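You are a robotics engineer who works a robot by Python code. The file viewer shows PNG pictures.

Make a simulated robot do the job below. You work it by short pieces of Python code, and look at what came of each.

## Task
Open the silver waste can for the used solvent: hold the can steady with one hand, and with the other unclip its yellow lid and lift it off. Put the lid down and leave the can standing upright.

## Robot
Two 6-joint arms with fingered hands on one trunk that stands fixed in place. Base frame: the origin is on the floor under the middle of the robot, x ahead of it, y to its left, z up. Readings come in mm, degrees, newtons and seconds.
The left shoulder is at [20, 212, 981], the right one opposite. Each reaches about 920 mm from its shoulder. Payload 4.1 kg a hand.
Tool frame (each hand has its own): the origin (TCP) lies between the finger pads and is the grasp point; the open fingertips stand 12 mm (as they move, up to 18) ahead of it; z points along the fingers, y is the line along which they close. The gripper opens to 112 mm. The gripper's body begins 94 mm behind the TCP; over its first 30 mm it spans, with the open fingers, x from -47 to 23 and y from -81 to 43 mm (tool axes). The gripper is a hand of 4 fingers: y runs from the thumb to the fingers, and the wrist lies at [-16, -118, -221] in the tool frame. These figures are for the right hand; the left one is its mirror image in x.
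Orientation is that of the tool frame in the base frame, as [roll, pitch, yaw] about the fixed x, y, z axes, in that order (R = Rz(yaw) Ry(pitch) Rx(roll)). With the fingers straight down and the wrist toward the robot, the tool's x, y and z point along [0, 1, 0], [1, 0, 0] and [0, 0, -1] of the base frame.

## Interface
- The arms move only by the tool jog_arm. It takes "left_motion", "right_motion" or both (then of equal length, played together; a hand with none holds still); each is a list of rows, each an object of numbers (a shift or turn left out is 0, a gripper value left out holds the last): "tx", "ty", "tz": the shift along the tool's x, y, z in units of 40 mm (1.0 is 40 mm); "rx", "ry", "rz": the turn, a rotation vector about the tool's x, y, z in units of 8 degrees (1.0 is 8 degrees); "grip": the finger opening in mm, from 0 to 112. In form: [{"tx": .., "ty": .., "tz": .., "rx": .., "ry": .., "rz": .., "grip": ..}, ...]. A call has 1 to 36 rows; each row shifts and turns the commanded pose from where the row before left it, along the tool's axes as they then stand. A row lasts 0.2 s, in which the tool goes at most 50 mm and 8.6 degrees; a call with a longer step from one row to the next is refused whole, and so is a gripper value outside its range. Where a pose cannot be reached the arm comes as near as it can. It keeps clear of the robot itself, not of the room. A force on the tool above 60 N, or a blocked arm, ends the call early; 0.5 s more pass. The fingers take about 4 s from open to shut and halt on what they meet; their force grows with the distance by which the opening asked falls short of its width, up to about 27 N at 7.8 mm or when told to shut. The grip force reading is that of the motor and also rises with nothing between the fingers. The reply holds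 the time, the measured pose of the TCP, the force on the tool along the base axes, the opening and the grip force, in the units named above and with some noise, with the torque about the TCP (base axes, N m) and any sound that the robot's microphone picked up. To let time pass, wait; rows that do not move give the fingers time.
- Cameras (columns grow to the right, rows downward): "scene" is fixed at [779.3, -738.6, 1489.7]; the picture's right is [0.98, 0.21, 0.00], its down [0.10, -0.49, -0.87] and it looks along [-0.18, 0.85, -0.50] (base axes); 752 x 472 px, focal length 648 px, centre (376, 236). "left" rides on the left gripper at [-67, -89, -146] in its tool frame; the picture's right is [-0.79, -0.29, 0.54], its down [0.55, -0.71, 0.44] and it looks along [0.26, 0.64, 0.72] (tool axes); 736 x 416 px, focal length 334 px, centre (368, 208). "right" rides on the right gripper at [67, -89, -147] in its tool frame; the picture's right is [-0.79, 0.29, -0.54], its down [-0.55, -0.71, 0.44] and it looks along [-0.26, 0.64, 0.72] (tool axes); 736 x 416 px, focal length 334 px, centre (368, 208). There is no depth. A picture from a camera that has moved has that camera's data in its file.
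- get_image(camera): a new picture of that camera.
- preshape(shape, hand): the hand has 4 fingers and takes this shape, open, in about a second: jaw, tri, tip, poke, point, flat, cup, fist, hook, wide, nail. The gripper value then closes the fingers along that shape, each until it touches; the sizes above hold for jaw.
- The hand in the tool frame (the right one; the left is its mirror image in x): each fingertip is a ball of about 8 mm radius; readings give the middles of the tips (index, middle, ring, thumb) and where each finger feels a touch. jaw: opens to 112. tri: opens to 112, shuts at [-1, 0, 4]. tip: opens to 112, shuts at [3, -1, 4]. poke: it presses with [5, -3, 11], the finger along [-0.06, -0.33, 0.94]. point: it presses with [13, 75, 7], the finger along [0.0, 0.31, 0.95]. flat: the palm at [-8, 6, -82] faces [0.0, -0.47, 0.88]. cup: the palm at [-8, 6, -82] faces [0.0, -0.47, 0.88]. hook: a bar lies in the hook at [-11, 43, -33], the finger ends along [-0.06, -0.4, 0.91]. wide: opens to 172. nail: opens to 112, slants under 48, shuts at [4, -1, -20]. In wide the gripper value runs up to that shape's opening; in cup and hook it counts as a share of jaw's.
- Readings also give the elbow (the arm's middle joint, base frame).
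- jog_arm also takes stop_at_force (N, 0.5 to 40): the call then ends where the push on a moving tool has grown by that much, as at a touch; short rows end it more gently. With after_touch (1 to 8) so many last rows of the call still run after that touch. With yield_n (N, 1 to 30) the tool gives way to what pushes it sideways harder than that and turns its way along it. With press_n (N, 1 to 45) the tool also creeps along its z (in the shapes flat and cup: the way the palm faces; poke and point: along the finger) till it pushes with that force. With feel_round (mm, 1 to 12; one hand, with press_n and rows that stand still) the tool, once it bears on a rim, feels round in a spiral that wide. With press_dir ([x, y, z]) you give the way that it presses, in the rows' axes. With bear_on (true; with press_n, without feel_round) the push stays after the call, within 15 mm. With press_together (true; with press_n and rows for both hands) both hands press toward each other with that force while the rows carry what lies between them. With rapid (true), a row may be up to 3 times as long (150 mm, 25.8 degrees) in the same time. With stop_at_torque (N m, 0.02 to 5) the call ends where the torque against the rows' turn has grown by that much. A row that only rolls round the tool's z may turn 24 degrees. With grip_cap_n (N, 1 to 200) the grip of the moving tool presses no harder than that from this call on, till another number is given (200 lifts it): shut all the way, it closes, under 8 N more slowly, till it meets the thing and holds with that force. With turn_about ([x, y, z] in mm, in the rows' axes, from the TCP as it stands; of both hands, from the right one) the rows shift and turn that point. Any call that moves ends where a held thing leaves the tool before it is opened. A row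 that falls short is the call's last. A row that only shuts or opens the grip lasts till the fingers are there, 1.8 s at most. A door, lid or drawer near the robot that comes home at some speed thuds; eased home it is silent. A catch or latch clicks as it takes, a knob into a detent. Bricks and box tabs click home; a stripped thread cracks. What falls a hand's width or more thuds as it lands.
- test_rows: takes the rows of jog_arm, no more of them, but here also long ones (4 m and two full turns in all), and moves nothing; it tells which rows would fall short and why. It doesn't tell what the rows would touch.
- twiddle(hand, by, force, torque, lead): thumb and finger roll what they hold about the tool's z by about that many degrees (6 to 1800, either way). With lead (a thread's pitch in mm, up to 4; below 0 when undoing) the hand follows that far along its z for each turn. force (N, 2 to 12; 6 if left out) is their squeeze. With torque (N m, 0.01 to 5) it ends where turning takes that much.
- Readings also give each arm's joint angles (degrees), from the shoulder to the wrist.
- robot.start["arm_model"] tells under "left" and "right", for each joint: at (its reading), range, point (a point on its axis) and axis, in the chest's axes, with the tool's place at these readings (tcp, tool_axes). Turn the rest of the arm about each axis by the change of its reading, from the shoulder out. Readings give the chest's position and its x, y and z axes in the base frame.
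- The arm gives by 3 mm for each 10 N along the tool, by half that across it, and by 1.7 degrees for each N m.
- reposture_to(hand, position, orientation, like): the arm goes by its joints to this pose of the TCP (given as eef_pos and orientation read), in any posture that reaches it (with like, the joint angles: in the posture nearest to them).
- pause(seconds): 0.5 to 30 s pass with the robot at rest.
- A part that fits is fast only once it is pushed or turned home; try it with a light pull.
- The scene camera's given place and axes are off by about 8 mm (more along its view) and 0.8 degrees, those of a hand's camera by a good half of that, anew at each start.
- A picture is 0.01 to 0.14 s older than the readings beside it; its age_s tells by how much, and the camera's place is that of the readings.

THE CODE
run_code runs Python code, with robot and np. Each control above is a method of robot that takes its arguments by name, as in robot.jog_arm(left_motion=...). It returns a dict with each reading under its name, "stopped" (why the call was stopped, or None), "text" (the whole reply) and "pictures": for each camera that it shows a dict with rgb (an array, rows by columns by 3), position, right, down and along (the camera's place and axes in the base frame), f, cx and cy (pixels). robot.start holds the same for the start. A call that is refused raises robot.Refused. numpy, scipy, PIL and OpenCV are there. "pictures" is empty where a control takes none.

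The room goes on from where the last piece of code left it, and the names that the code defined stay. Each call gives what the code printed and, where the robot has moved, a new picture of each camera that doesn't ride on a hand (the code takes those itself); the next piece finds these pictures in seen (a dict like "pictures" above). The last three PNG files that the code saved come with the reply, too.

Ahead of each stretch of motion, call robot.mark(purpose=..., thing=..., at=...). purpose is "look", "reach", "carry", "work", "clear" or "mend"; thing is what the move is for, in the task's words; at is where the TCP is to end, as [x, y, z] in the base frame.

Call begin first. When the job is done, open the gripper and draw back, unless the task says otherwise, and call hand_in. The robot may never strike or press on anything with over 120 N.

Request:
begin()

```text
The code runs in /workdir/runs/start0.
clock: 0.0
left_eef_pos: [445.9, 130.2, 1193.5]
left_orientation: [180.0, 0.0, 86.2]
left_ft_force: [0.2, 0.6, 0.3]
left_torque: [0.01, -0.03, 0.0]
left_finger_gap: 111.6
left_gripper_force: 0.0
left_shape: jaw
left_fingertips: [[-11.8, 63.3, 4.1], [11.4, 64.2, 3.6], [34.3, 63.8, 0.4], [-0.1, -63.9, 2.0]]
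left_joint angles: [-40.9, 6.2, 0.0, 94.6, -39.5, 64.2, 43.3]
left_elbow: [75.2, 291.4, 1341.3]
right_eef_pos: [507.4, -310.1, 1130.2]
right_orientation: [179.9, -0.1, 86.4]
right_ft_force: [0.9, 0.6, -0.9]
right_torque: [0.0, 0.01, 0.01]
right_finger_gap: 111.4
right_gripper_force: 0.0
right_shape: jaw
right_fingertips: [[12.7, 62.6, 4.4], [-10.8, 63.7, 4.7], [-33.5, 64.0, 0.6], [-0.2, -63.9, 1.7]]
right_joint angles: [-12.1, 6.1, 0.0, 94.5, -34.4, 49.5, 24.8]
right_elbow: [93.5, -322.2, 1330.6]
chest position: [0.5, 0.1, 981.4]
chest axes: [[1.0, 0.0, 0.0], [0.0, 1.0, 0.0], [0.0, 0.0, 1.0]]
at 0 s; pictures: scene
```

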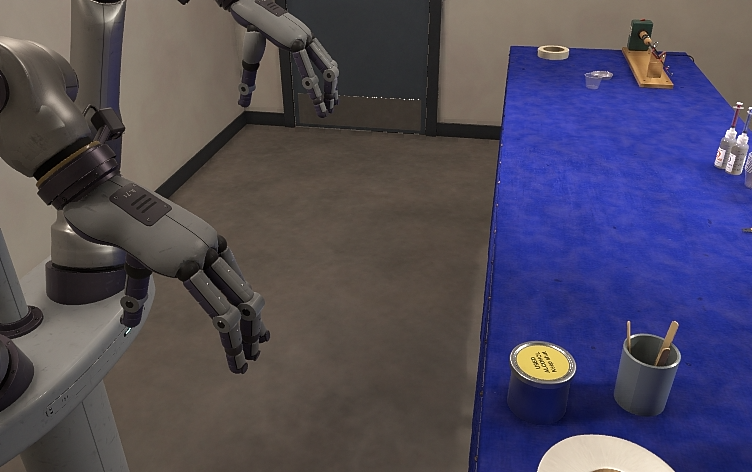

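```python
from PIL import Image
import json
print(robot.start.keys())
print(robot.start['arm_model'])
P={}
for c in ['scene','left','right']:
    r=robot.get_image(camera=c)
    p=r['pictures'][c]; P[c]=p
    print(c,{k:v for k,v in p.items() if k!='rgb'})
    Image.fromarray(p['rgb']).save(c+'.png')
im=Image.fromarray(P['scene']['rgb']).crop((470,300,720,472)).resize((1250,860),Image.LANCZOS); im.save('scene.png')
```

```text
dict_keys(['stopped', 'text', 'clock', 'left_eef_pos', 'left_orientation', 'left_ft_force', 'left_torque', 'left_finger_gap', 'left_gripper_force', 'left_shape', 'left_fingertips', 'left_joint angles', 'left_elbow', 'right_eef_pos', 'right_orientation', 'right_ft_force', 'right_torque', 'right_finger_gap', 'right_gripper_force', 'right_shape', 'right_fingertips', 'right_joint angles', 'right_elbow', 'chest position', 'chest axes', 'pictures', 'arm_model'])
{'left': {'at': [-40.9, 6.15, 0.0, 94.55, -39.45, 64.16, 43.31], 'range': [[-129.0, 129.0], [-84.0, 118.0], [0.0, 0.0], [2.0, 147.0], [-164.0, 164.0], [-115.0, 115.0], [-172.0, 172.0]], 'point': [[20.0, 156.6, -151.4], [20.0, 211.9, 0.0], [29.0, 242.6, 107.0], [77.5, 290.7, 361.1], [149.3, 238.8, 400.2], [328.3, 154.4, 434.9], [370.4, 151.6, 379.0]], 'axis': [[0.0, 0.3429, 0.9394], [0.6547, 0.71, -0.2592], [0.0, 0.0, 0.0], [0.6547, 0.71, -0.2592], [-0.7427, 0.668, -0.0461], [0.5948, 0.6898, 0.4129], [-0.6006, 0.0399, 0.7986]], 'slides': [False, False, False, False, False, False, False], 'tcp': [445.2, 130.1, 213.5], 'tool_axes': [[0.0662, 0.9978, 0.0], [0.9978, -0.0662, 0.0001], [0.0001, 0.0, -1.0]]}, 'right': {'at': [-12.14, 6.07, 0.0, 94.5, -34.38, 49.52, 24.8], 'range': [[-129.0, 129.0], [-84.0, 118.0], [0.0, 0.0], [2.0, 147.0], [-164.0, 164.0], [-115.0, 115.0], [-172.0, 172.0]], 'point': [[20.0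, -156.6, -151.4], [20.0, -211.9, 0.0], [31.6, -247.7, 105.2], [93.8, -322.6, 349.5], [186.7, -310.4, 374.4], [387.4, -319.4, 370.8], [429.5, -322.1, 315.0]], 'axis': [[0.0, 0.3429, -0.9394], [-0.2102, 0.9184, 0.3352], [0.0, 0.0, 0.0], [-0.2102, 0.9184, 0.3352], [0.9611, 0.2571, -0.1015], [-0.2748, 0.9278, -0.2522], [0.6016, -0.0387, -0.7979]], 'slides': [False, False, False, False, False, False, False], 'tcp': [506.7, -310.5, 149.6], 'tool_axes': [[0.0651, 0.9979, 0.0007], [0.9979, -0.0651, 0.0012], [0.0013, 0.0006, -1.0]]}}
scene {'position': array([ 779.3, -738.6, 1489.7]), 'right': array([0.9785, 0.2062, 0.    ]), 'down': array([ 0.1026, -0.4868, -0.8675]), 'along': array([-0.1789,  0.8488, -0.4975]), 'f': 648.4, 'cx': 376.0, 'cy': 236.0, 'age_s': 0.043}
left {'position': array([ 351.3,   70.3, 1340.5]), 'right': array([-0.3384, -0.7719, -0.5382]), 'down': array([-0.6725,  0.5984, -0.4354]), 'along': array([ 0.6582,  0.2147, -0.7216]), 'f': 334.5, 'cx': 368.0, 'cy': 208.0, 'age_s': 0.023}
right {'position': array([ 422.2, -236.7, 1277. ]), 'right': array([ 0.2328, -0.8101,  0.5381]), 'down': array([-0.7448, -0.5043, -0.4371]), 'along': array([ 0.6254, -0.299 , -0.7208]), 'f': 334.5, 'cx': 368.0, 'cy': 208.0, 'age_s': 0.023}
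at 0 s; pictures: left.png, right.png, scene.png
```

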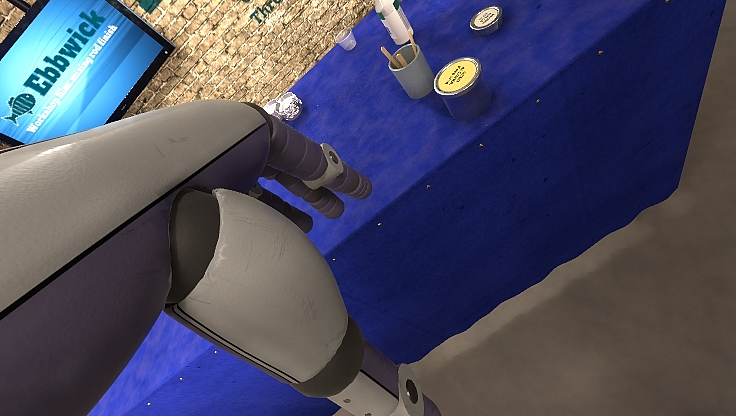

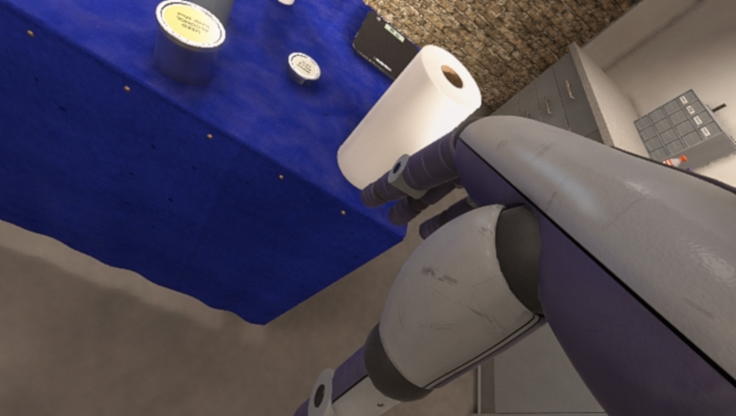

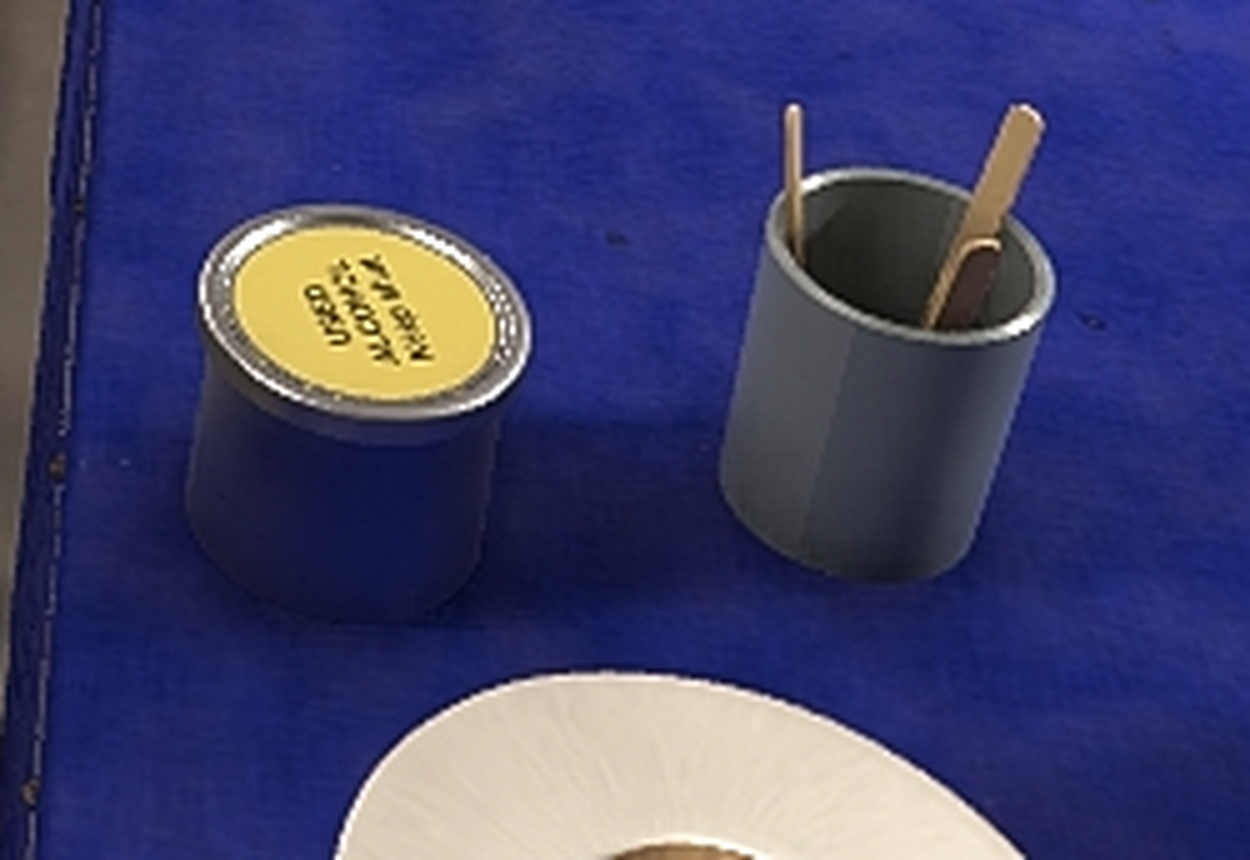

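```python
def crop(p,box,s,name):
    Image.fromarray(p['rgb']).crop(box).resize(((box[2]-box[0])*s,(box[3]-box[1])*s),Image.BICUBIC).save(name)
crop(P['left'],(360,0,530,130),7,'a.png')
crop(P['right'],(130,0,340,110),6,'b.png')
crop(P['scene'],(495,330,595,430),10,'c.png')
def ray(p,u,v):
    d=p['along']+p['right']*(u-p['cx'])/p['f']+p['down']*(v-p['cy'])/p['f']
    return np.array(p['position'],float),d/np.linalg.norm(d)
def tri(obs):
    A=np.zeros((3,3));b=np.zeros(3)
    for p,u,v in obs:
        o,d=ray(p,u,v);M=np.eye(3)-np.outer(d,d);A+=M;b+=M@o
    x=np.linalg.solve(A,b)
    return x,[np.linalg.norm(np.cross(x-ray(p,u,v)[0],ray(p,u,v)[1])) for p,u,v in obs]
def proj(p,X):
    d=np.asarray(X,float)-p['position']
    z=d@p['along']
    return np.stack([p['cx']+p['f']*(d@p['right'])/z,p['cy']+p['f']*(d@p['down'])/z],-1)
def onz(p,u,v,z):
    o,d=ray(p,u,v);return o+d*(z-o[2])/d[2]
print(tri([(P['scene'],543,362),(P['left'],457,76),(P['right'],190,23)]))
```

```text
(array([850.47485462, -55.94079713, 925.47044719]), [np.float64(7.579915739065851), np.float64(9.392248130461644), np.float64(11.255746691022539)])
at 0 s; pictures: a.png, b.png, c.png
```

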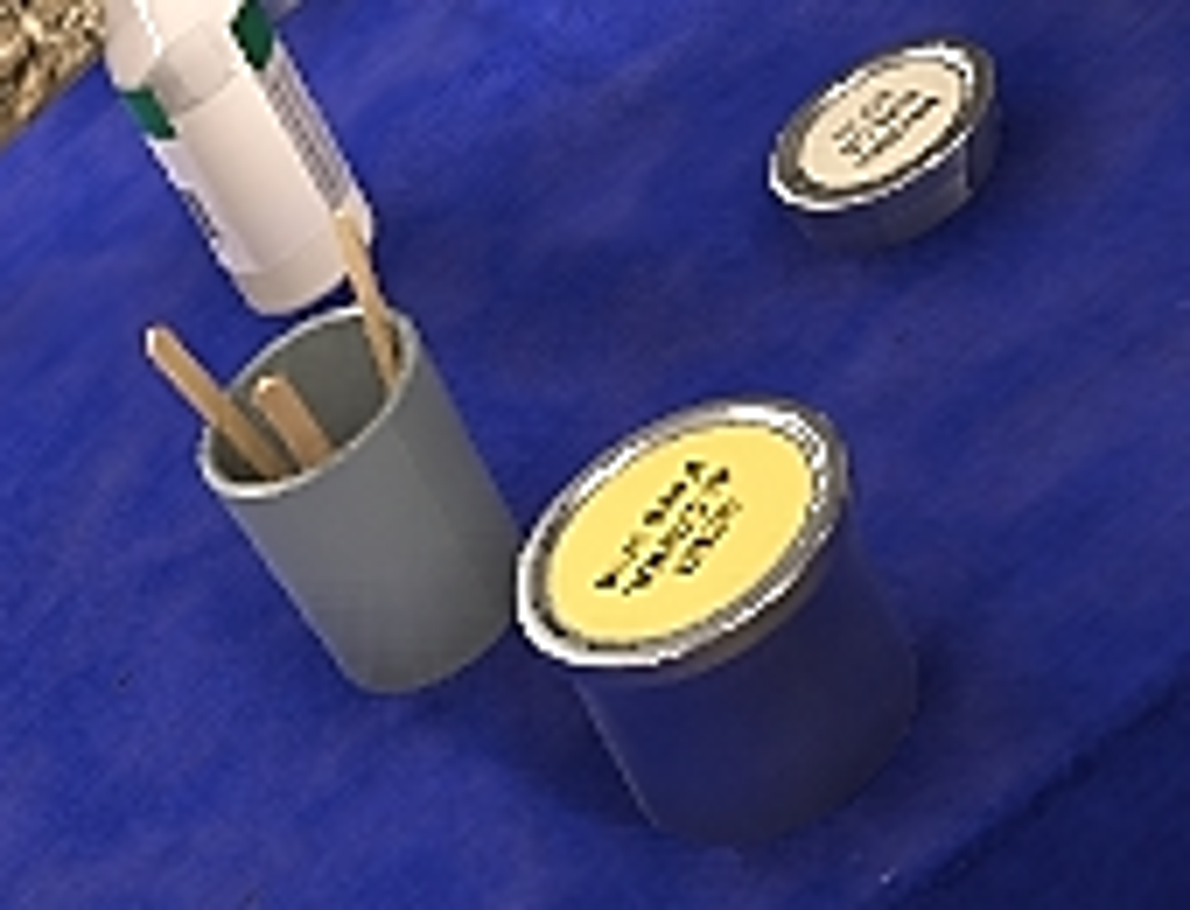

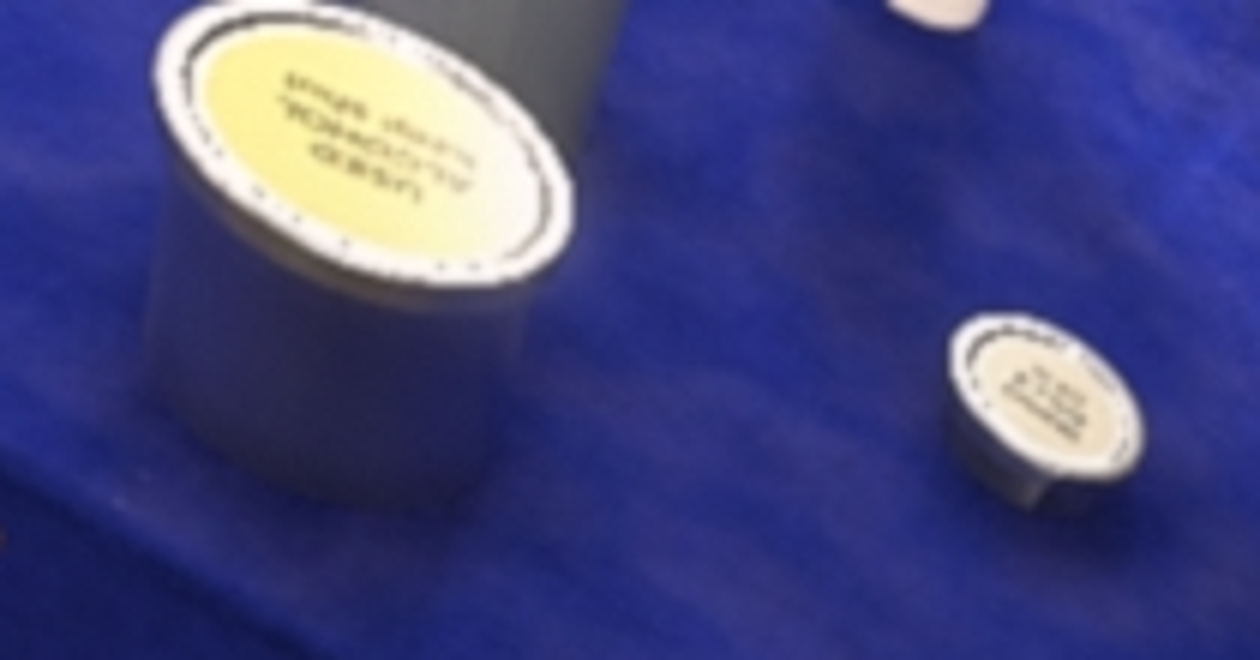

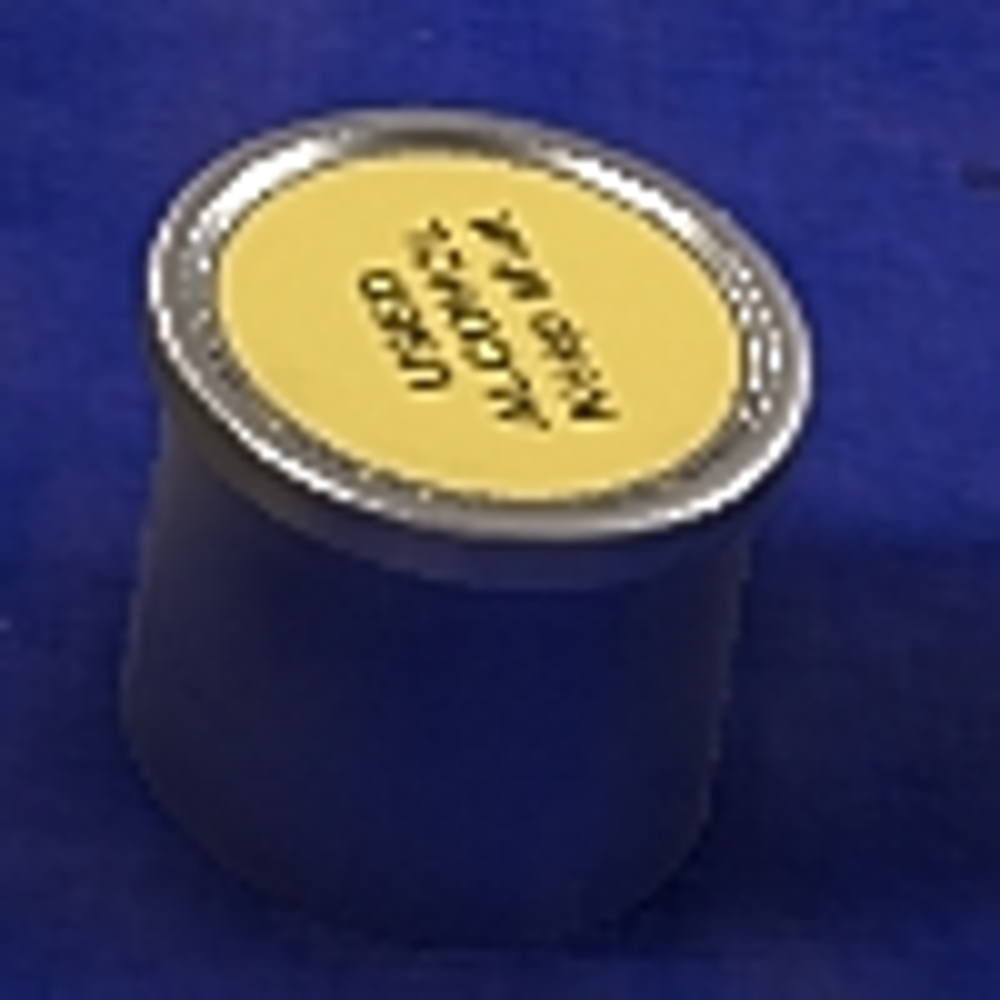

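```python
import cv2
from scipy.spatial.transform import Rotation as Rot
from PIL import ImageDraw
S=robot.start
def pose(r,h):
    return np.array(r[h+'_eef_pos'],float),Rot.from_euler('xyz',r[h+'_orientation'],degrees=True).as_matrix()
def tips(r,h):
    t,R=pose(r,h);return t+np.array(r[h+'_fingertips'])@R.T
def show(p,box,s,name,pts=None,rad=None,curves=None,gain=1.0):
    a=p['rgb']
    if gain!=1: a=(255*(a/255.)**(1/gain)).astype(np.uint8)
    im=Image.fromarray(a).crop(box).resize(((box[2]-box[0])*s,(box[3]-box[1])*s),Image.BICUBIC)
    d=ImageDraw.Draw(im)
    if pts is not None:
        for X in pts:
            u,v=proj(p,X);z=(X-p['position'])@p['along']
            r=(rad*p['f']/z*s) if rad else 3
            u=(u-box[0])*s;v=(v-box[1])*s
            d.ellipse([u-r,v-r,u+r,v+r],outline=(0,255,0))
    if curves is not None:
        for C in curves:
            uv=(proj(p,C)-np.array(box[:2]))*s
            d.line([tuple(x) for x in uv],fill=(255,0,0),width=1)
    im.save(name)
show(P['scene'],(100,50,370,400),3,'a.png',np.vstack([tips(S,'left'),tips(S,'right')]),8,gain=1.5)
show(P['left'],(0,0,736,416),2,'b.png',tips(S,'left'),8,gain=1.3)
show(P['right'],(0,0,736,416),2,'c.png',tips(S,'right'),8,gain=1.3)
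```

```text
at 0 s; pictures: a.png, b.png, c.png
```

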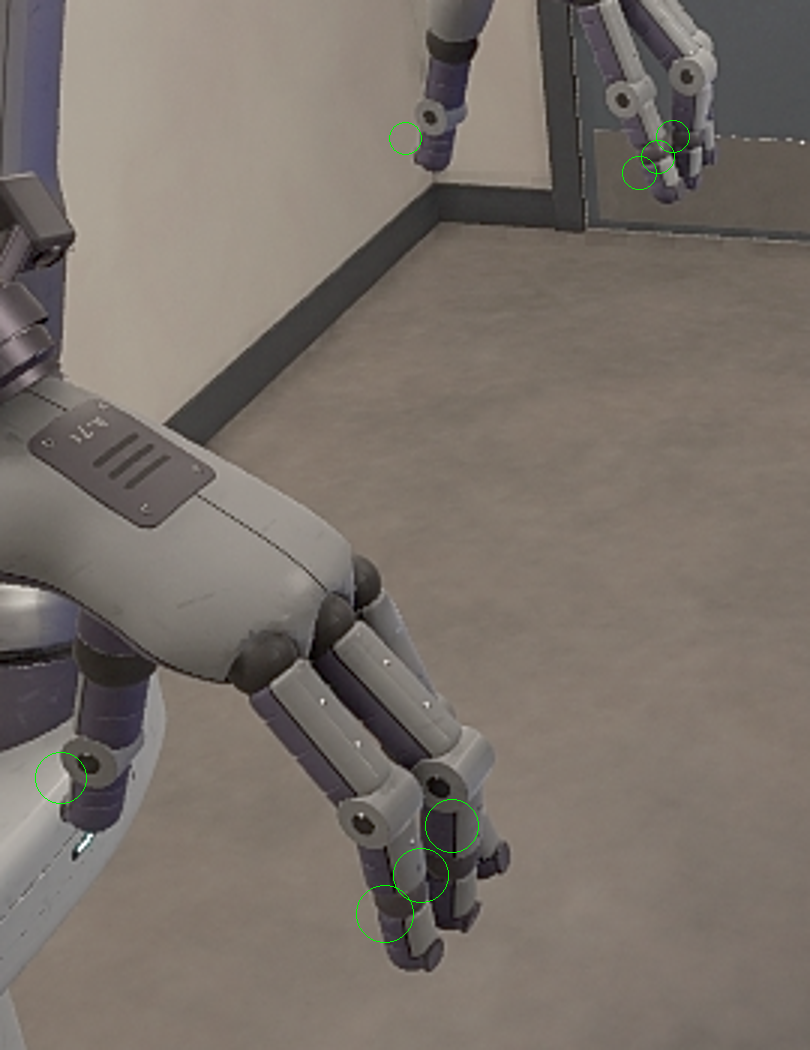

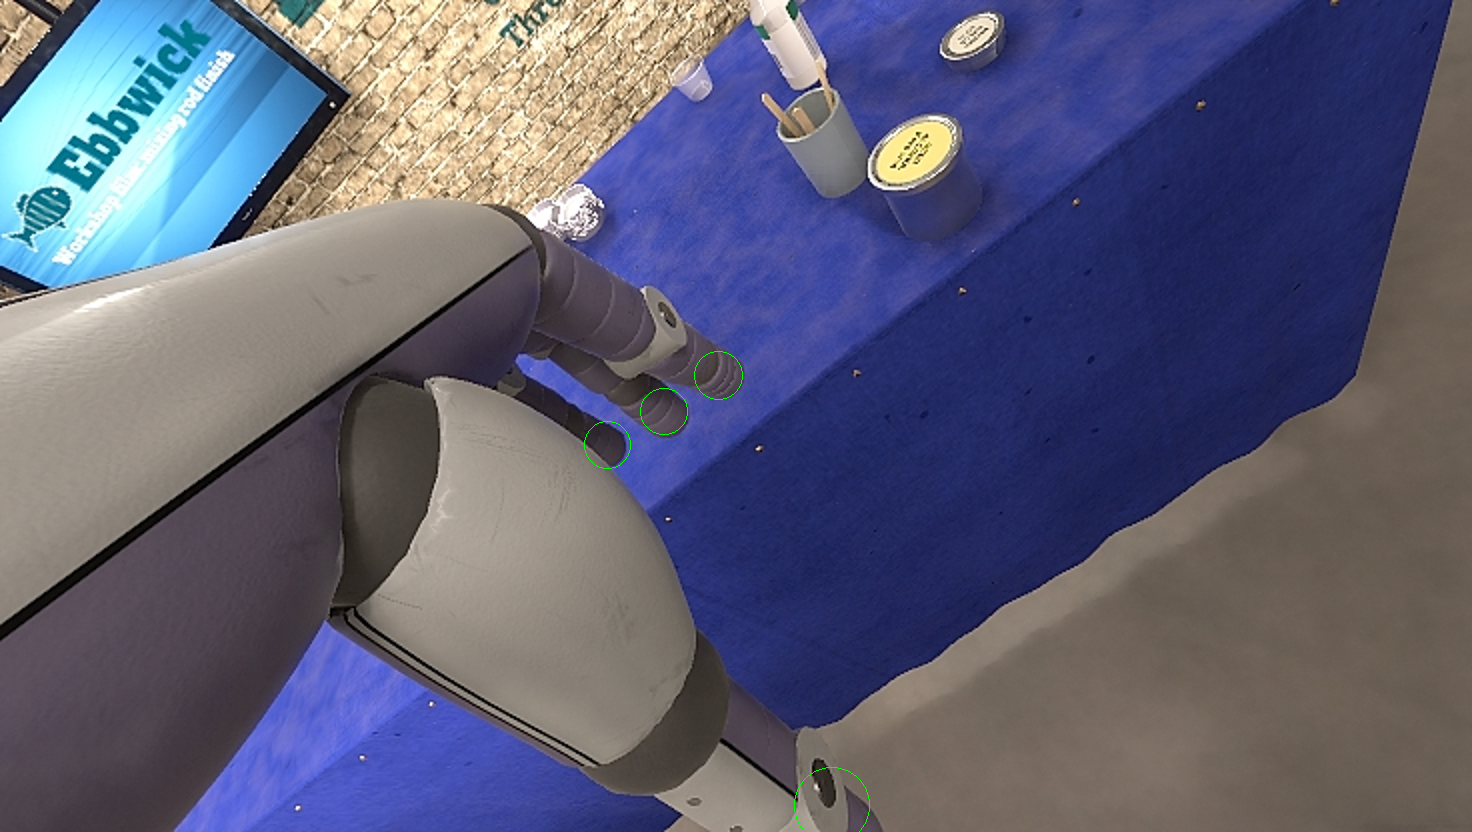

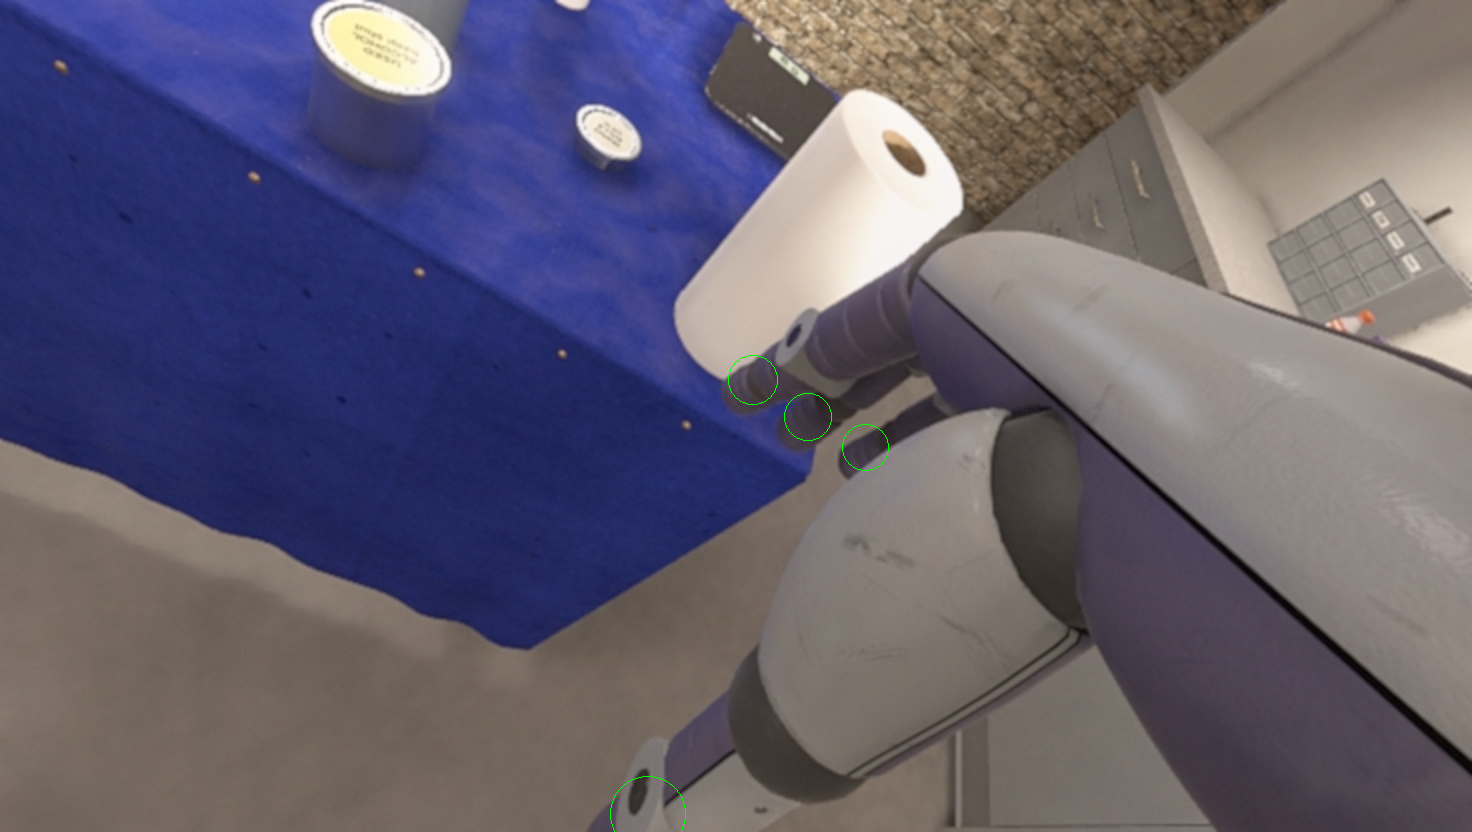

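```python
from scipy.optimize import least_squares
def yellow_contour(p,box):
    a=p['rgb'][box[1]:box[3],box[0]:box[2]].astype(np.float32)
    s=6
    a=cv2.resize(a,None,fx=s,fy=s,interpolation=cv2.INTER_CUBIC)
    m=((a[...,0]-a[...,2])>55)&(a[...,1]>120)
    cs,_=cv2.findContours(m.astype(np.uint8),cv2.RETR_EXTERNAL,cv2.CHAIN_APPROX_NONE)
    c=max(cs,key=cv2.contourArea)
    c=(c[:,0,:]+0.5)/s+np.array(box[:2])
    return c
for n,box in [('scene',(495,330,595,400)),('left',(425,50,490,105))]:
    c=yellow_contour(P[n],box);print(n,cv2.fitEllipse(c.astype(np.float32)))
for n,L in [('left',np.array([(759,448),(857,373),(962,290),(1076,202),(1201,104),(1335,1)])/2),('right',np.array([(61,67),(254,177),(419,271),(562,353),(686,425)])/2),('scene',[(486,341),(481.3,393.4),(476,458.4)])]:
    print(n,[np.round(onz(P[n],u,v,825)) for u,v in L])
```

```text
scene ((542.8594360351562, 362.6741943359375), (33.580604553222656, 53.55693435668945), 102.7192611694336)
left ((457.1573791503906, 76.17951965332031), (25.179868698120117, 42.34894943237305), 56.64655685424805)
left [array([768., 217., 825.]), array([769.,  94., 825.]), array([772., -29., 825.]), array([ 774., -152.,  825.]), array([ 777., -277.,  825.]), array([ 778., -398.,  825.])]
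right [array([762., 104., 825.]), array([766., -16., 825.]), array([ 769., -137.,  825.]), array([ 772., -259.,  825.]), array([ 775., -381.,  825.])]
scene [array([783., 100., 825.]), array([784., -21., 825.]), array([ 785., -142.,  825.])]
at 0 s; pictures: none, as the robot has not moved
```

```python
def corr(p,c):
    # c: 3 shift (cam axes), 3 rot (deg, cam axes)
    B=np.stack([p['right'],p['down'],p['along']],1)
    B2=B@Rot.from_rotvec(np.radians(c[3:])).as_matrix()
    q=dict(p);q['position']=p['position']+B@c[:3];q['right'],q['down'],q['along']=B2.T
    return q
TL,TR=tips(S,'left'),tips(S,'right')
known=[('scene',P['scene'],TL[3],(244,101.7),1.5),('scene',P['scene'],TL[0],(322,112.7),1.5),('scene',P['scene'],TL[1],(328.7,108),1.5),('scene',P['scene'],TL[2],(334,100.7),1.5),
('scene',P['scene'],TR[3],(130.7,318.3),2),('scene',P['scene'],TR[2],(237.7,365),2),('scene',P['scene'],TR[1],(250.7,352.3),2),('scene',P['scene'],TR[0],(260.7,335.7),2),
('left',P['left'],TL[0],(359,188),1.5),('left',P['left'],TL[1],(332,206),1.5),('left',P['left'],TL[2],(302.5,221.5),1.5),
('right',P['right'],TR[0],(373,194.5),1.5),('right',P['right'],TR[1],(401.5,212.5),1.5),('right',P['right'],TR[2],(430,228),1.5)]
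def O(n,u,v,s=0.6,p=None): return (n,p if p is not None else P[n],(u,v),s)
feats={'lid':[O('scene',542.9,362.7),O('left',457.2,76.2),O('right',130+362/6,143/6)],
't1':[O('left',428.5,186.5),O('right',30.5,33.5),O('scene',486,341)],
't2':[O('left',481,145),O('right',127,88.5),O('scene',481.3,393.4)],
't3':[O('left',538,101),O('right',209.5,135.5),O('scene',476,458.4)],
't4':[O('left',600.5,52),O('right',281,176.5)],
't5':[O('left',667.5,0.5),O('right',343,212.5)],
'tin':[O('left',360+884/7,124/7),O('right',130+1047/6,397/6)],
'st1':[O('left',360+157/7,337/7),O('scene',470+794/5,300+108/5)],
'st2':[O('left',360+345/7,213/7,1),O('scene',470+1025/5,300+110/5,1)],
'st3':[O('left',360+268/7,385/7),O('scene',470+985/5,300+243/5)],
'speck':[O('left',360+886/7,880/7),O('right',130+119/6,502/6),O('scene',470+124/5,300+462/5)],
'spot1':[O('left',1027/2,319/2),O('right',307/2,293/2)],
'spot2':[O('left',1091/2,359/2),O('right',341/2,399/2)],
'spot3':[O('left',924/2,414/2),O('right',125/2,217/2)],
'corner':[O('left',1357/2,375/2,1.5),O('right',528/2,650/2,1.5)],
}
cams=['scene','left','right']
def BA(feats,known,extra=None):
    names=list(feats)
    x0=np.concatenate([np.zeros(18)]+[tri([(p,*uv) for n,p,uv,s in feats[k]])[0] for k in names])
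    pri=np.array([6,6,10,.6,.6,.6]+[3,3,4,.35,.35,.35]*2)
    def res(x):
        C={c:x[6*i:6*i+6] for i,c in enumerate(cams)}
        r=[x[:18]/pri]
        for n,p,X,uv,s in known: r.append((proj(corr(p,C[n]),X)-uv)/s)
        for i,k in enumerate(names):
            for n,p,uv,s in feats[k]: r.append((proj(corr(p,C[n]),x[18+3*i:21+3*i])-uv)/s)
        return np.concatenate(r)
    sol=least_squares(res,x0,loss='soft_l1',f_scale=2)
    x=sol.x;C={c:x[6*i:6*i+6] for i,c in enumerate(cams)}
    sd=np.sqrt(np.diag(np.linalg.inv(sol.jac.T@sol.jac)))
    X={k:x[18+3*i:21+3*i] for i,k in enumerate(names)}
    for c in cams: print(c,C[c].round(2))
    for i,k in enumerate(names): print(k,X[k].round(1),sd[18+3*i:21+3*i].round(1),[np.round(np.linalg.norm(proj(corr(p,C[n]),X[k])-uv),1) for n,p,uv,s in feats[k]])
    return C,X
np.set_printoptions(suppress=True,linewidth=150,legacy='1.25')
C,X=BA(feats,known)
Q={c:corr(P[c],C[c]) for c in cams}
c=yellow_contour(P['scene'],(495,330,595,400))
pts=np.array([onz(Q['scene'],u,v,X['lid'][2]) for u,v in c]);print(pts.mean(0),np.linalg.norm(pts-pts.mean(0),axis=1).mean())
def circ(c,r,z):
    a=np.linspace(0,2*np.pi,73);return np.stack([c[0]+r*np.cos(a),c[1]+r*np.sin(a),0*a+z],1)
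L=X['lid'];zt=X['speck'][2]
cv=[circ(L,43.5,L[2]),circ(L,43.5,L[2]-11),circ(L,41,zt)]
show(Q['scene'],(495,330,595,430),9,'a.png',curves=cv,gain=1.8)
show(Q['left'],(420,45,510,130),9,'b.png',curves=cv,gain=1.6)
show(Q['right'],(140,0,240,100),9,'c.png',curves=cv,gain=1.6)
```

```text
scene [-1.34 -6.56  6.57  0.09 -0.84  0.28]
left [ 0.86 -0.85  7.94 -0.22 -0.4  -0.12]
right [ 1.87 -2.6   2.66  0.08  0.11  0.34]
lid [840.4 -54.6 933.2] [2.3 1.6 2.2] [0.5, 0.6, 0.7]
t1 [764.2  98.3 833.9] [2.3 2.3 2.9] [0.5, 0.4, 0.3]
t2 [766.3 -21.2 834.7] [2.2 1.7 2.7] [0.3, 0.2, 0.4]
t3 [ 768.9 -140.2  834.3] [2.2 1.5 2.6] [0.2, 0.4, 0.4]
t4 [ 771.8 -260.2  834.6] [3.4 1.6 4.1] [0.0, 0.0]
t5 [ 777.6 -381.7  829.2] [4.5 2.8 5.4] [0.1, 0.1]
tin [ 990.6 -196.1  879.4] [5.5 1.9 4.2] [0.1, 0.1]
st1 [942.1 -13.5 985. ] [2.9 2.5 2.4] [18.1, 1.1]
st2 [990.9 -26.7 998. ] [3.4 3.3 2.9] [16.6, 1.7]
st3 [995.3 -10.9 946.3] [3.1 2.3 2.7] [0.1, 0.1]
speck [778.4 -44.3 857.3] [2.9 1.9 2.9] [1.9, 0.9, 4.7]
spot1 [769.3 -63.9 732.2] [3.3 1.9 4.5] [0.0, 0.0]
spot2 [ 766.  -109.8  597.4] [4.1 2.2 6.9] [0.2, 0.2]
spot3 [763.8  73.5 709.4] [3.4 2.6 4.9] [0.1, 0.0]
corner [ 777.1 -500.4   45.7] [12.7 13.7 39.4] [0.3, 0.3]
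[840.45485433 -54.36028098 933.23781723] 33.4923609305086
at 0 s; pictures: a.png, b.png, c.png
```

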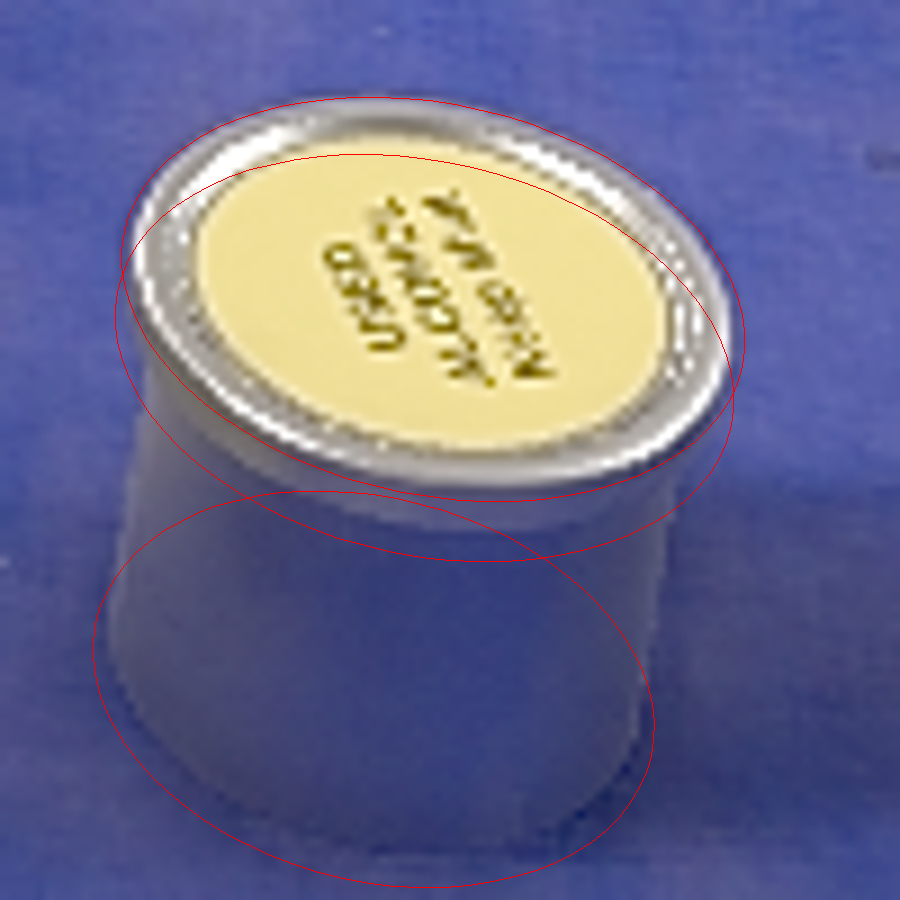

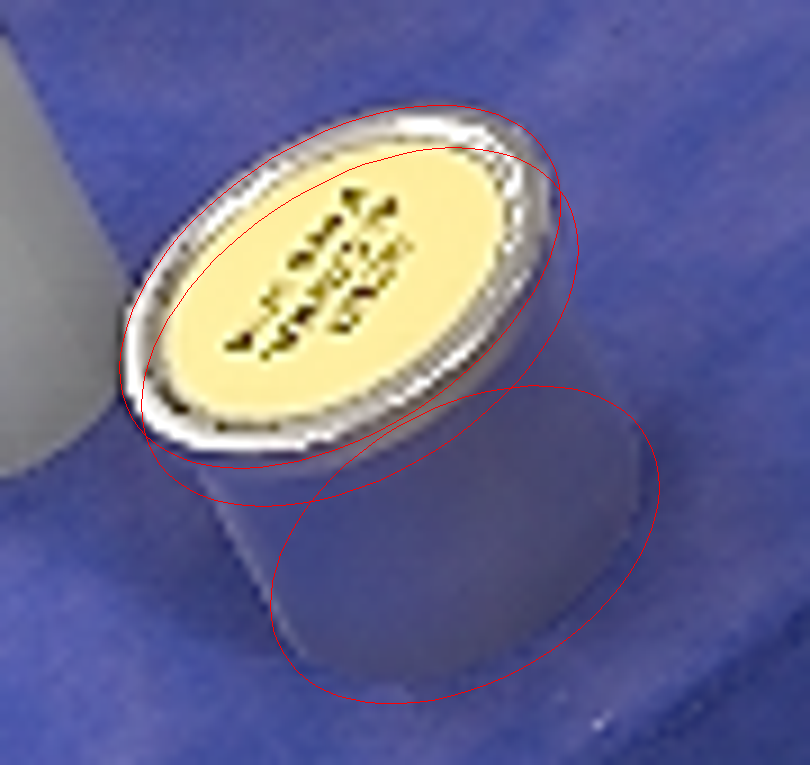

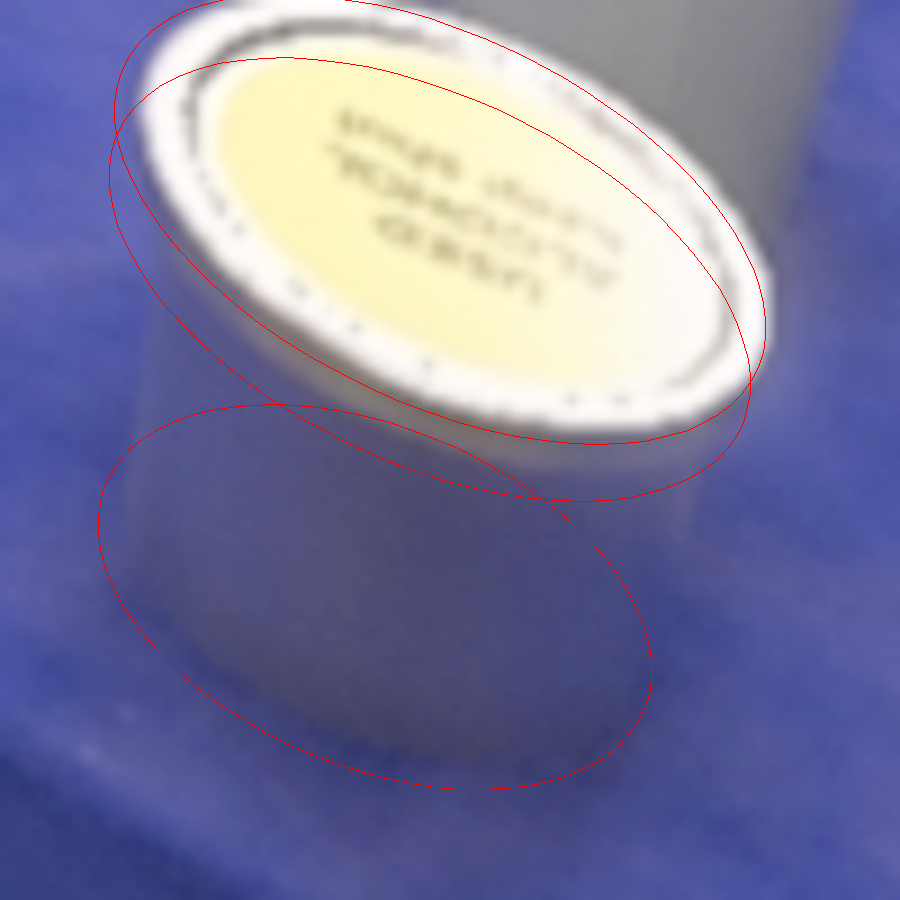

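```python
feats['st1']=[O('left',360+345/7,213/7,1),O('scene',470+794/5,300+108/5)]
feats['st2']=[O('left',360+157/7,337/7),O('scene',470+1025/5,300+110/5,1)]
feats['speck']=[O('left',360+886/7,880/7),O('right',140+90/9,750/9)]
C,X=BA(feats,known)
Q={c:corr(P[c],C[c]) for c in cams}
L=X['lid'];zt=860
cv=[circ(L,42,L[2]),circ(L,42,L[2]-8),circ(L,39,zt)]
show(Q['scene'],(495,330,595,430),9,'a.png',curves=cv,gain=1.8)
show(Q['left'],(420,45,510,130),9,'b.png',curves=cv,gain=1.6)
show(Q['right'],(140,0,240,100),9,'c.png',curves=cv,gain=1.6)
print('cup base',onz(Q['scene'],640,398,zt),'roll base',onz(Q['right'],372,160,zt),'roll top',tri([(Q['right'],452,76),(Q['scene'],605,480)]))
print('edge',onz(Q['scene'],490,300,zt),onz(Q['scene'],477,470,zt))
AM=S['arm_model']
def fk(h,q):
    m=AM[h];R=np.eye(3);t=np.zeros(3);pts=[]
    for i in range(7):
        p=np.array(m['point'][i]);a=np.array(m['axis'][i])
        pts.append(R@p+t)
        if np.linalg.norm(a)>0:
            Ri=Rot.from_rotvec(a/np.linalg.norm(a)*np.radians(q[i]-m['at'][i])).as_matrix()
            t=t+R@(p-Ri@p);R=R@Ri
    ch=np.array(S['chest position'])
    return R@np.array(m['tcp'])+t+ch,R@np.array(m['tool_axes']).T,np.array(pts)+ch
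idx=[0,1,3,4,5,6]
def ik(h,t,R,q0=None):
    m=AM[h];q0=np.array(m['at'] if q0 is None else q0,float);rg=np.array(m['range'])[idx]
    def res(x):
        q=np.zeros(7);q[idx]=x;a,b,_=fk(h,q)
        return np.r_[a-t,200*Rot.from_matrix(b@R.T).as_rotvec()]
    s=least_squares(res,np.clip(q0[idx],rg[:,0]+.01,rg[:,1]-.01),bounds=(rg[:,0],rg[:,1]))
    q=np.zeros(7);q[idx]=s.x
    return q,np.linalg.norm(s.fun)
for e in [2,10,20,30,40,50]:
    q=np.array(AM['right']['at']);q[3]=e;_,_,pp=fk('right',q);print(e,np.linalg.norm(pp[5]-pp[1]))
```

```text
scene [-1.75 -6.49  7.13  0.1  -0.81  0.24]
left [ 1.01 -0.99  6.58 -0.26 -0.41 -0.14]
right [ 1.76 -2.56  2.34  0.06  0.13  0.28]
lid [840.2 -54.7 933.4] [2.2 1.6 2.2] [0.4, 0.7, 0.8]
t1 [764.   98.4 833.7] [2.3 2.2 2.9] [0.4, 0.4, 0.6]
t2 [766.  -21.3 834.8] [2.2 1.7 2.6] [0.1, 0.0, 0.1]
t3 [ 768.6 -140.3  834.6] [2.1 1.5 2.5] [0.1, 0.2, 0.1]
t4 [ 770.7 -260.2  835.7] [3.4 1.6 4. ] [0.0, 0.0]
t5 [ 776.4 -381.4  830.6] [4.4 2.7 5.3] [0.1, 0.1]
tin [ 989.5 -196.1  880.1] [5.4 1.9 4.2] [0.0, 0.0]
st1 [ 935.   -42.2 1004.4] [2.6 2.2 2.3] [0.5, 0.1]
st2 [1001.5    6.7  977.5] [3.1 2.3 2.7] [0.1, 0.1]
st3 [995.1 -11.  946.8] [3.  2.3 2.7] [0.2, 0.1]
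speck [773.8 -46.2 860.3] [2.7 1.7 3. ] [0.4, 0.3]
spot1 [768.6 -64.3 732.5] [3.2 1.9 4.5] [0.1, 0.1]
spot2 [ 765.4 -110.2  597.5] [4.  2.2 6.9] [0.2, 0.2]
spot3 [763.3  73.3 709.2] [3.3 2.6 4.9] [0.0, 0.0]
corner [ 777.1 -501.7   44. ] [12.7 13.8 39.6] [0.2, 0.3]
cup base [977.54380954 -13.40811869 860.        ] roll base [ 899.27507127 -390.59137233  860.        ] roll top (array([ 865.95847064, -374.64262385, 1093.76009426]), [1.0991343234825492, 1.0991343234825752])
edge [763.18872274 176.16108777 860.        ] [ 771.49217167 -180.61196903  860.        ]
2 657.8848569677172
10 663.3778967400203
20 665.7990831648633
30 663.264782528079
40 655.7955734622063
50 643.452224121191
at 0 s; pictures: a.png, b.png, c.png
```

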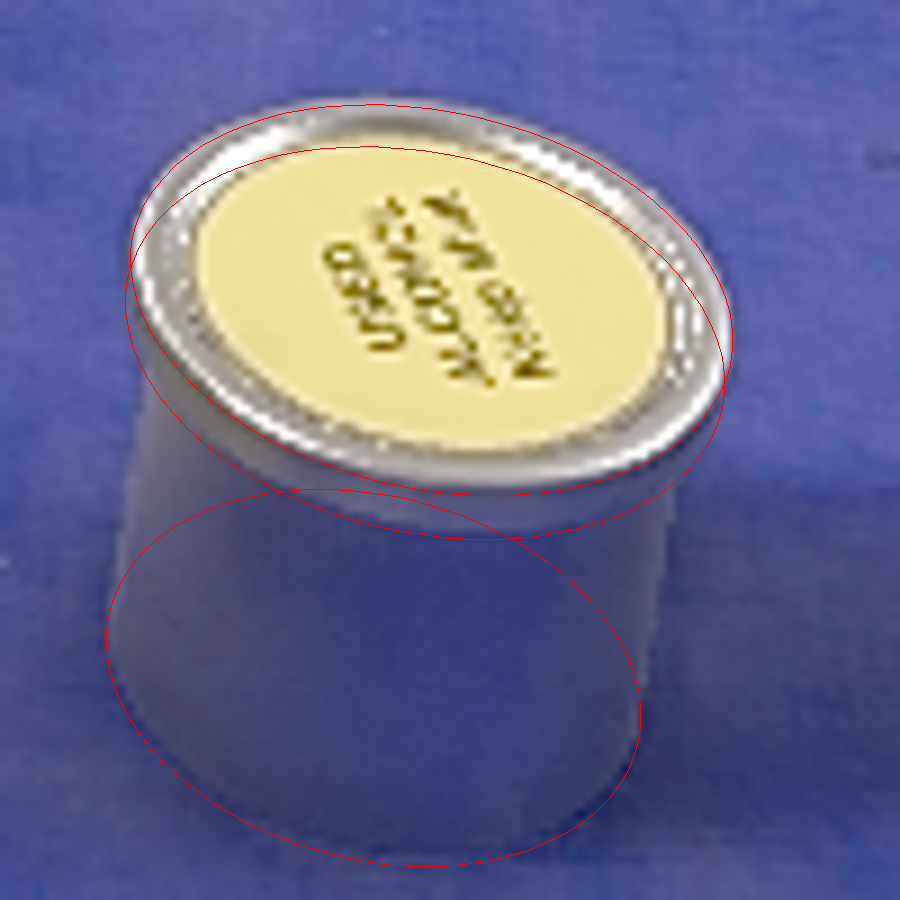

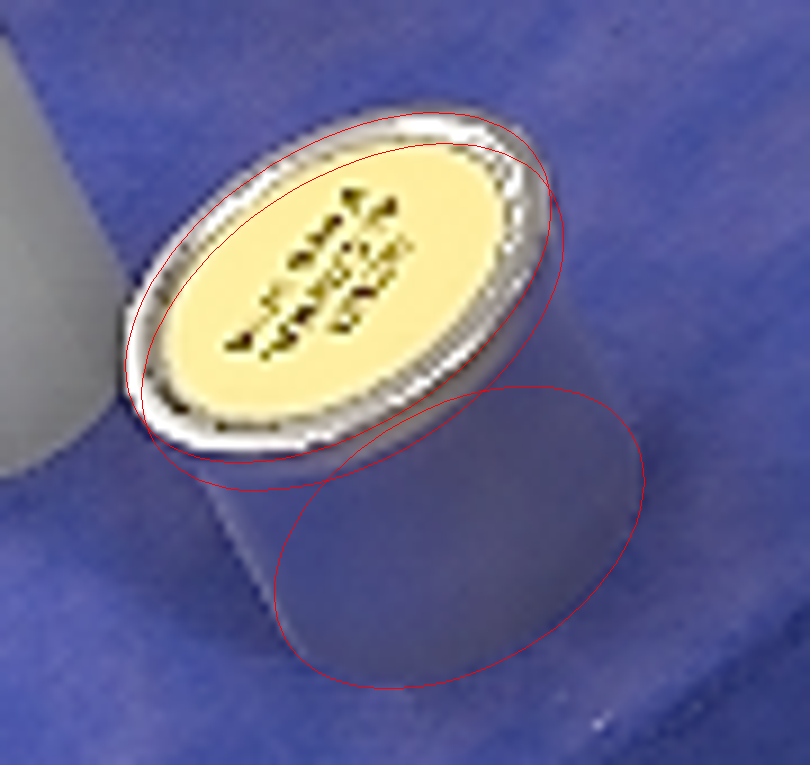

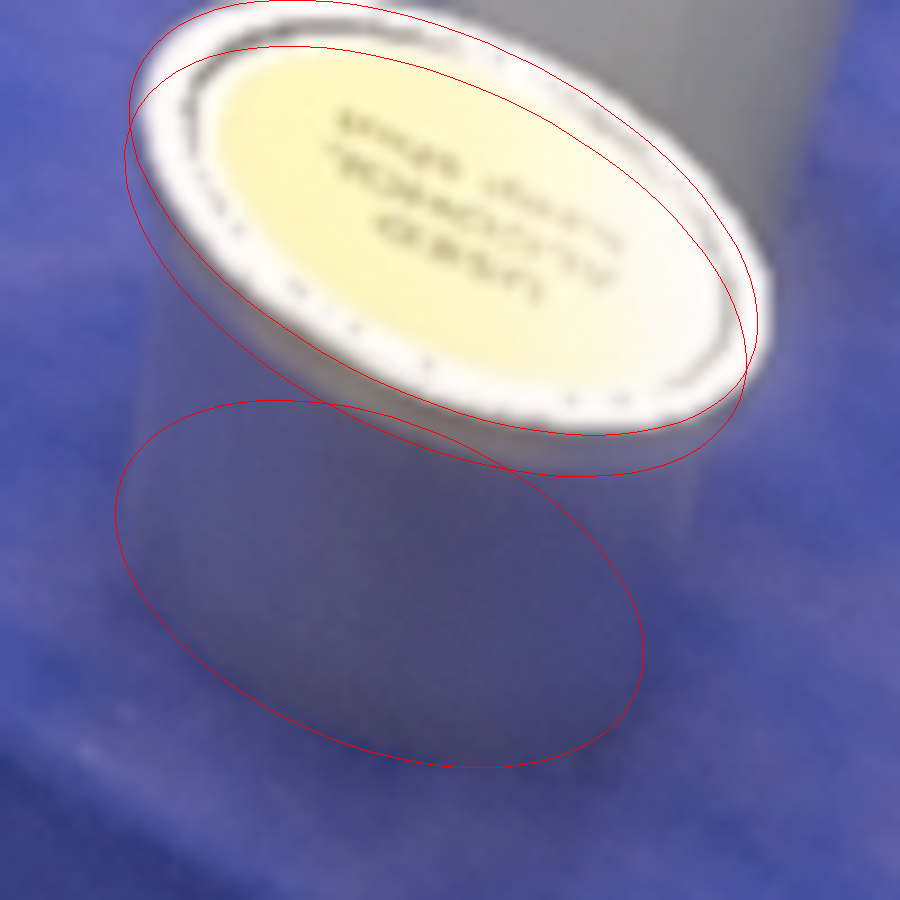

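```python
def totool(p,r,h):
    t,R=pose(r,h);M=np.diag([-1,1,1]) if h=='left' else np.eye(3)
    q=dict(p);q['position']=M@R.T@(p['position']-t)
    for k in ['right','down','along']: q[k]=M@R.T@p[k]
    return q
sL=totool(Q['scene'],S,'left');sR=totool(Q['scene'],S,'right');hL=totool(Q['left'],S,'left');hR=totool(Q['right'],S,'right')
f=lambda u,v:(100+u/3,50+v/3)
print('idx PIP disc',tri([(hL,334,157.5),(hR,397.5,167.5),(sL,*f(623,100))]))
print('th IP disc',tri([(hL,411,391.5),(hR,319,396),(sL,*f(430,117))]))
print('th MCP',tri([(hL,330,355),(sL,*f(450,45)),(sR,*f(113,655))]))
def onx(p,u,v,x):
    o,d=ray(p,u,v);return (o+d*(x-o[0])/d[0]).round()
print('ring knuckle',onx(sR,*f(262,662),-36),'mid',onx(sR,*f(330,622),-12),'idx',onx(sR,*f(352,582),12))
print('ring pip',onx(sR,*f(363,823),-45),'mid pip',onx(sR,*f(437,786),-21))
t,R=pose(S,'right')
_,_,pp=fk('right',S['right_joint angles']);print((pp-t)@R)
W=lambda L:np.array(L,float)@R.T+t
show(Q['scene'],(0,0,360,400),3,'a.png',W([[67,-89,-147],[-16,-118,-221],[-16,-76,-165],[0,-60,-40],[0,-50,-80],[0,-45,-110],[-8,6,-82]]),gain=1.5)
```

```text
idx PIP disc (array([ 20.7894554 ,  46.92811486, -39.33227146]), [0.47145152928555956, 0.7531798856517465, 0.28352680035850575])
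th IP disc (array([ 10.46581603, -59.75434583, -19.5397647 ]), [0.642482258406707, 1.9521104920100703, 2.089090457684611])
th MCP (array([  3.78111369, -47.02439529, -53.99114868]), [1.3898399988579386, 0.6717937560141205, 1.055446939075433])
ring knuckle [-36.  33. -90.] mid [-12.  40. -89.] idx [ 12.  33. -87.]
ring pip [-45.  61. -50.] mid pip [-21.  70. -47.]
[[ 122.20006703 -496.10740367  299.54832271]
 [  67.27351425 -492.37070632  148.05851813]
 [  32.46582193 -478.30392006   42.82644089]
 [ -37.94865176 -410.95731828 -201.44303556]
 [ -19.93649148 -318.93719129 -226.08280646]
 [ -16.41428198 -118.07553834 -222.00353968]
 [ -16.59846563  -76.0024379  -166.11829748]]
at 0 s; pictures: a.png
```

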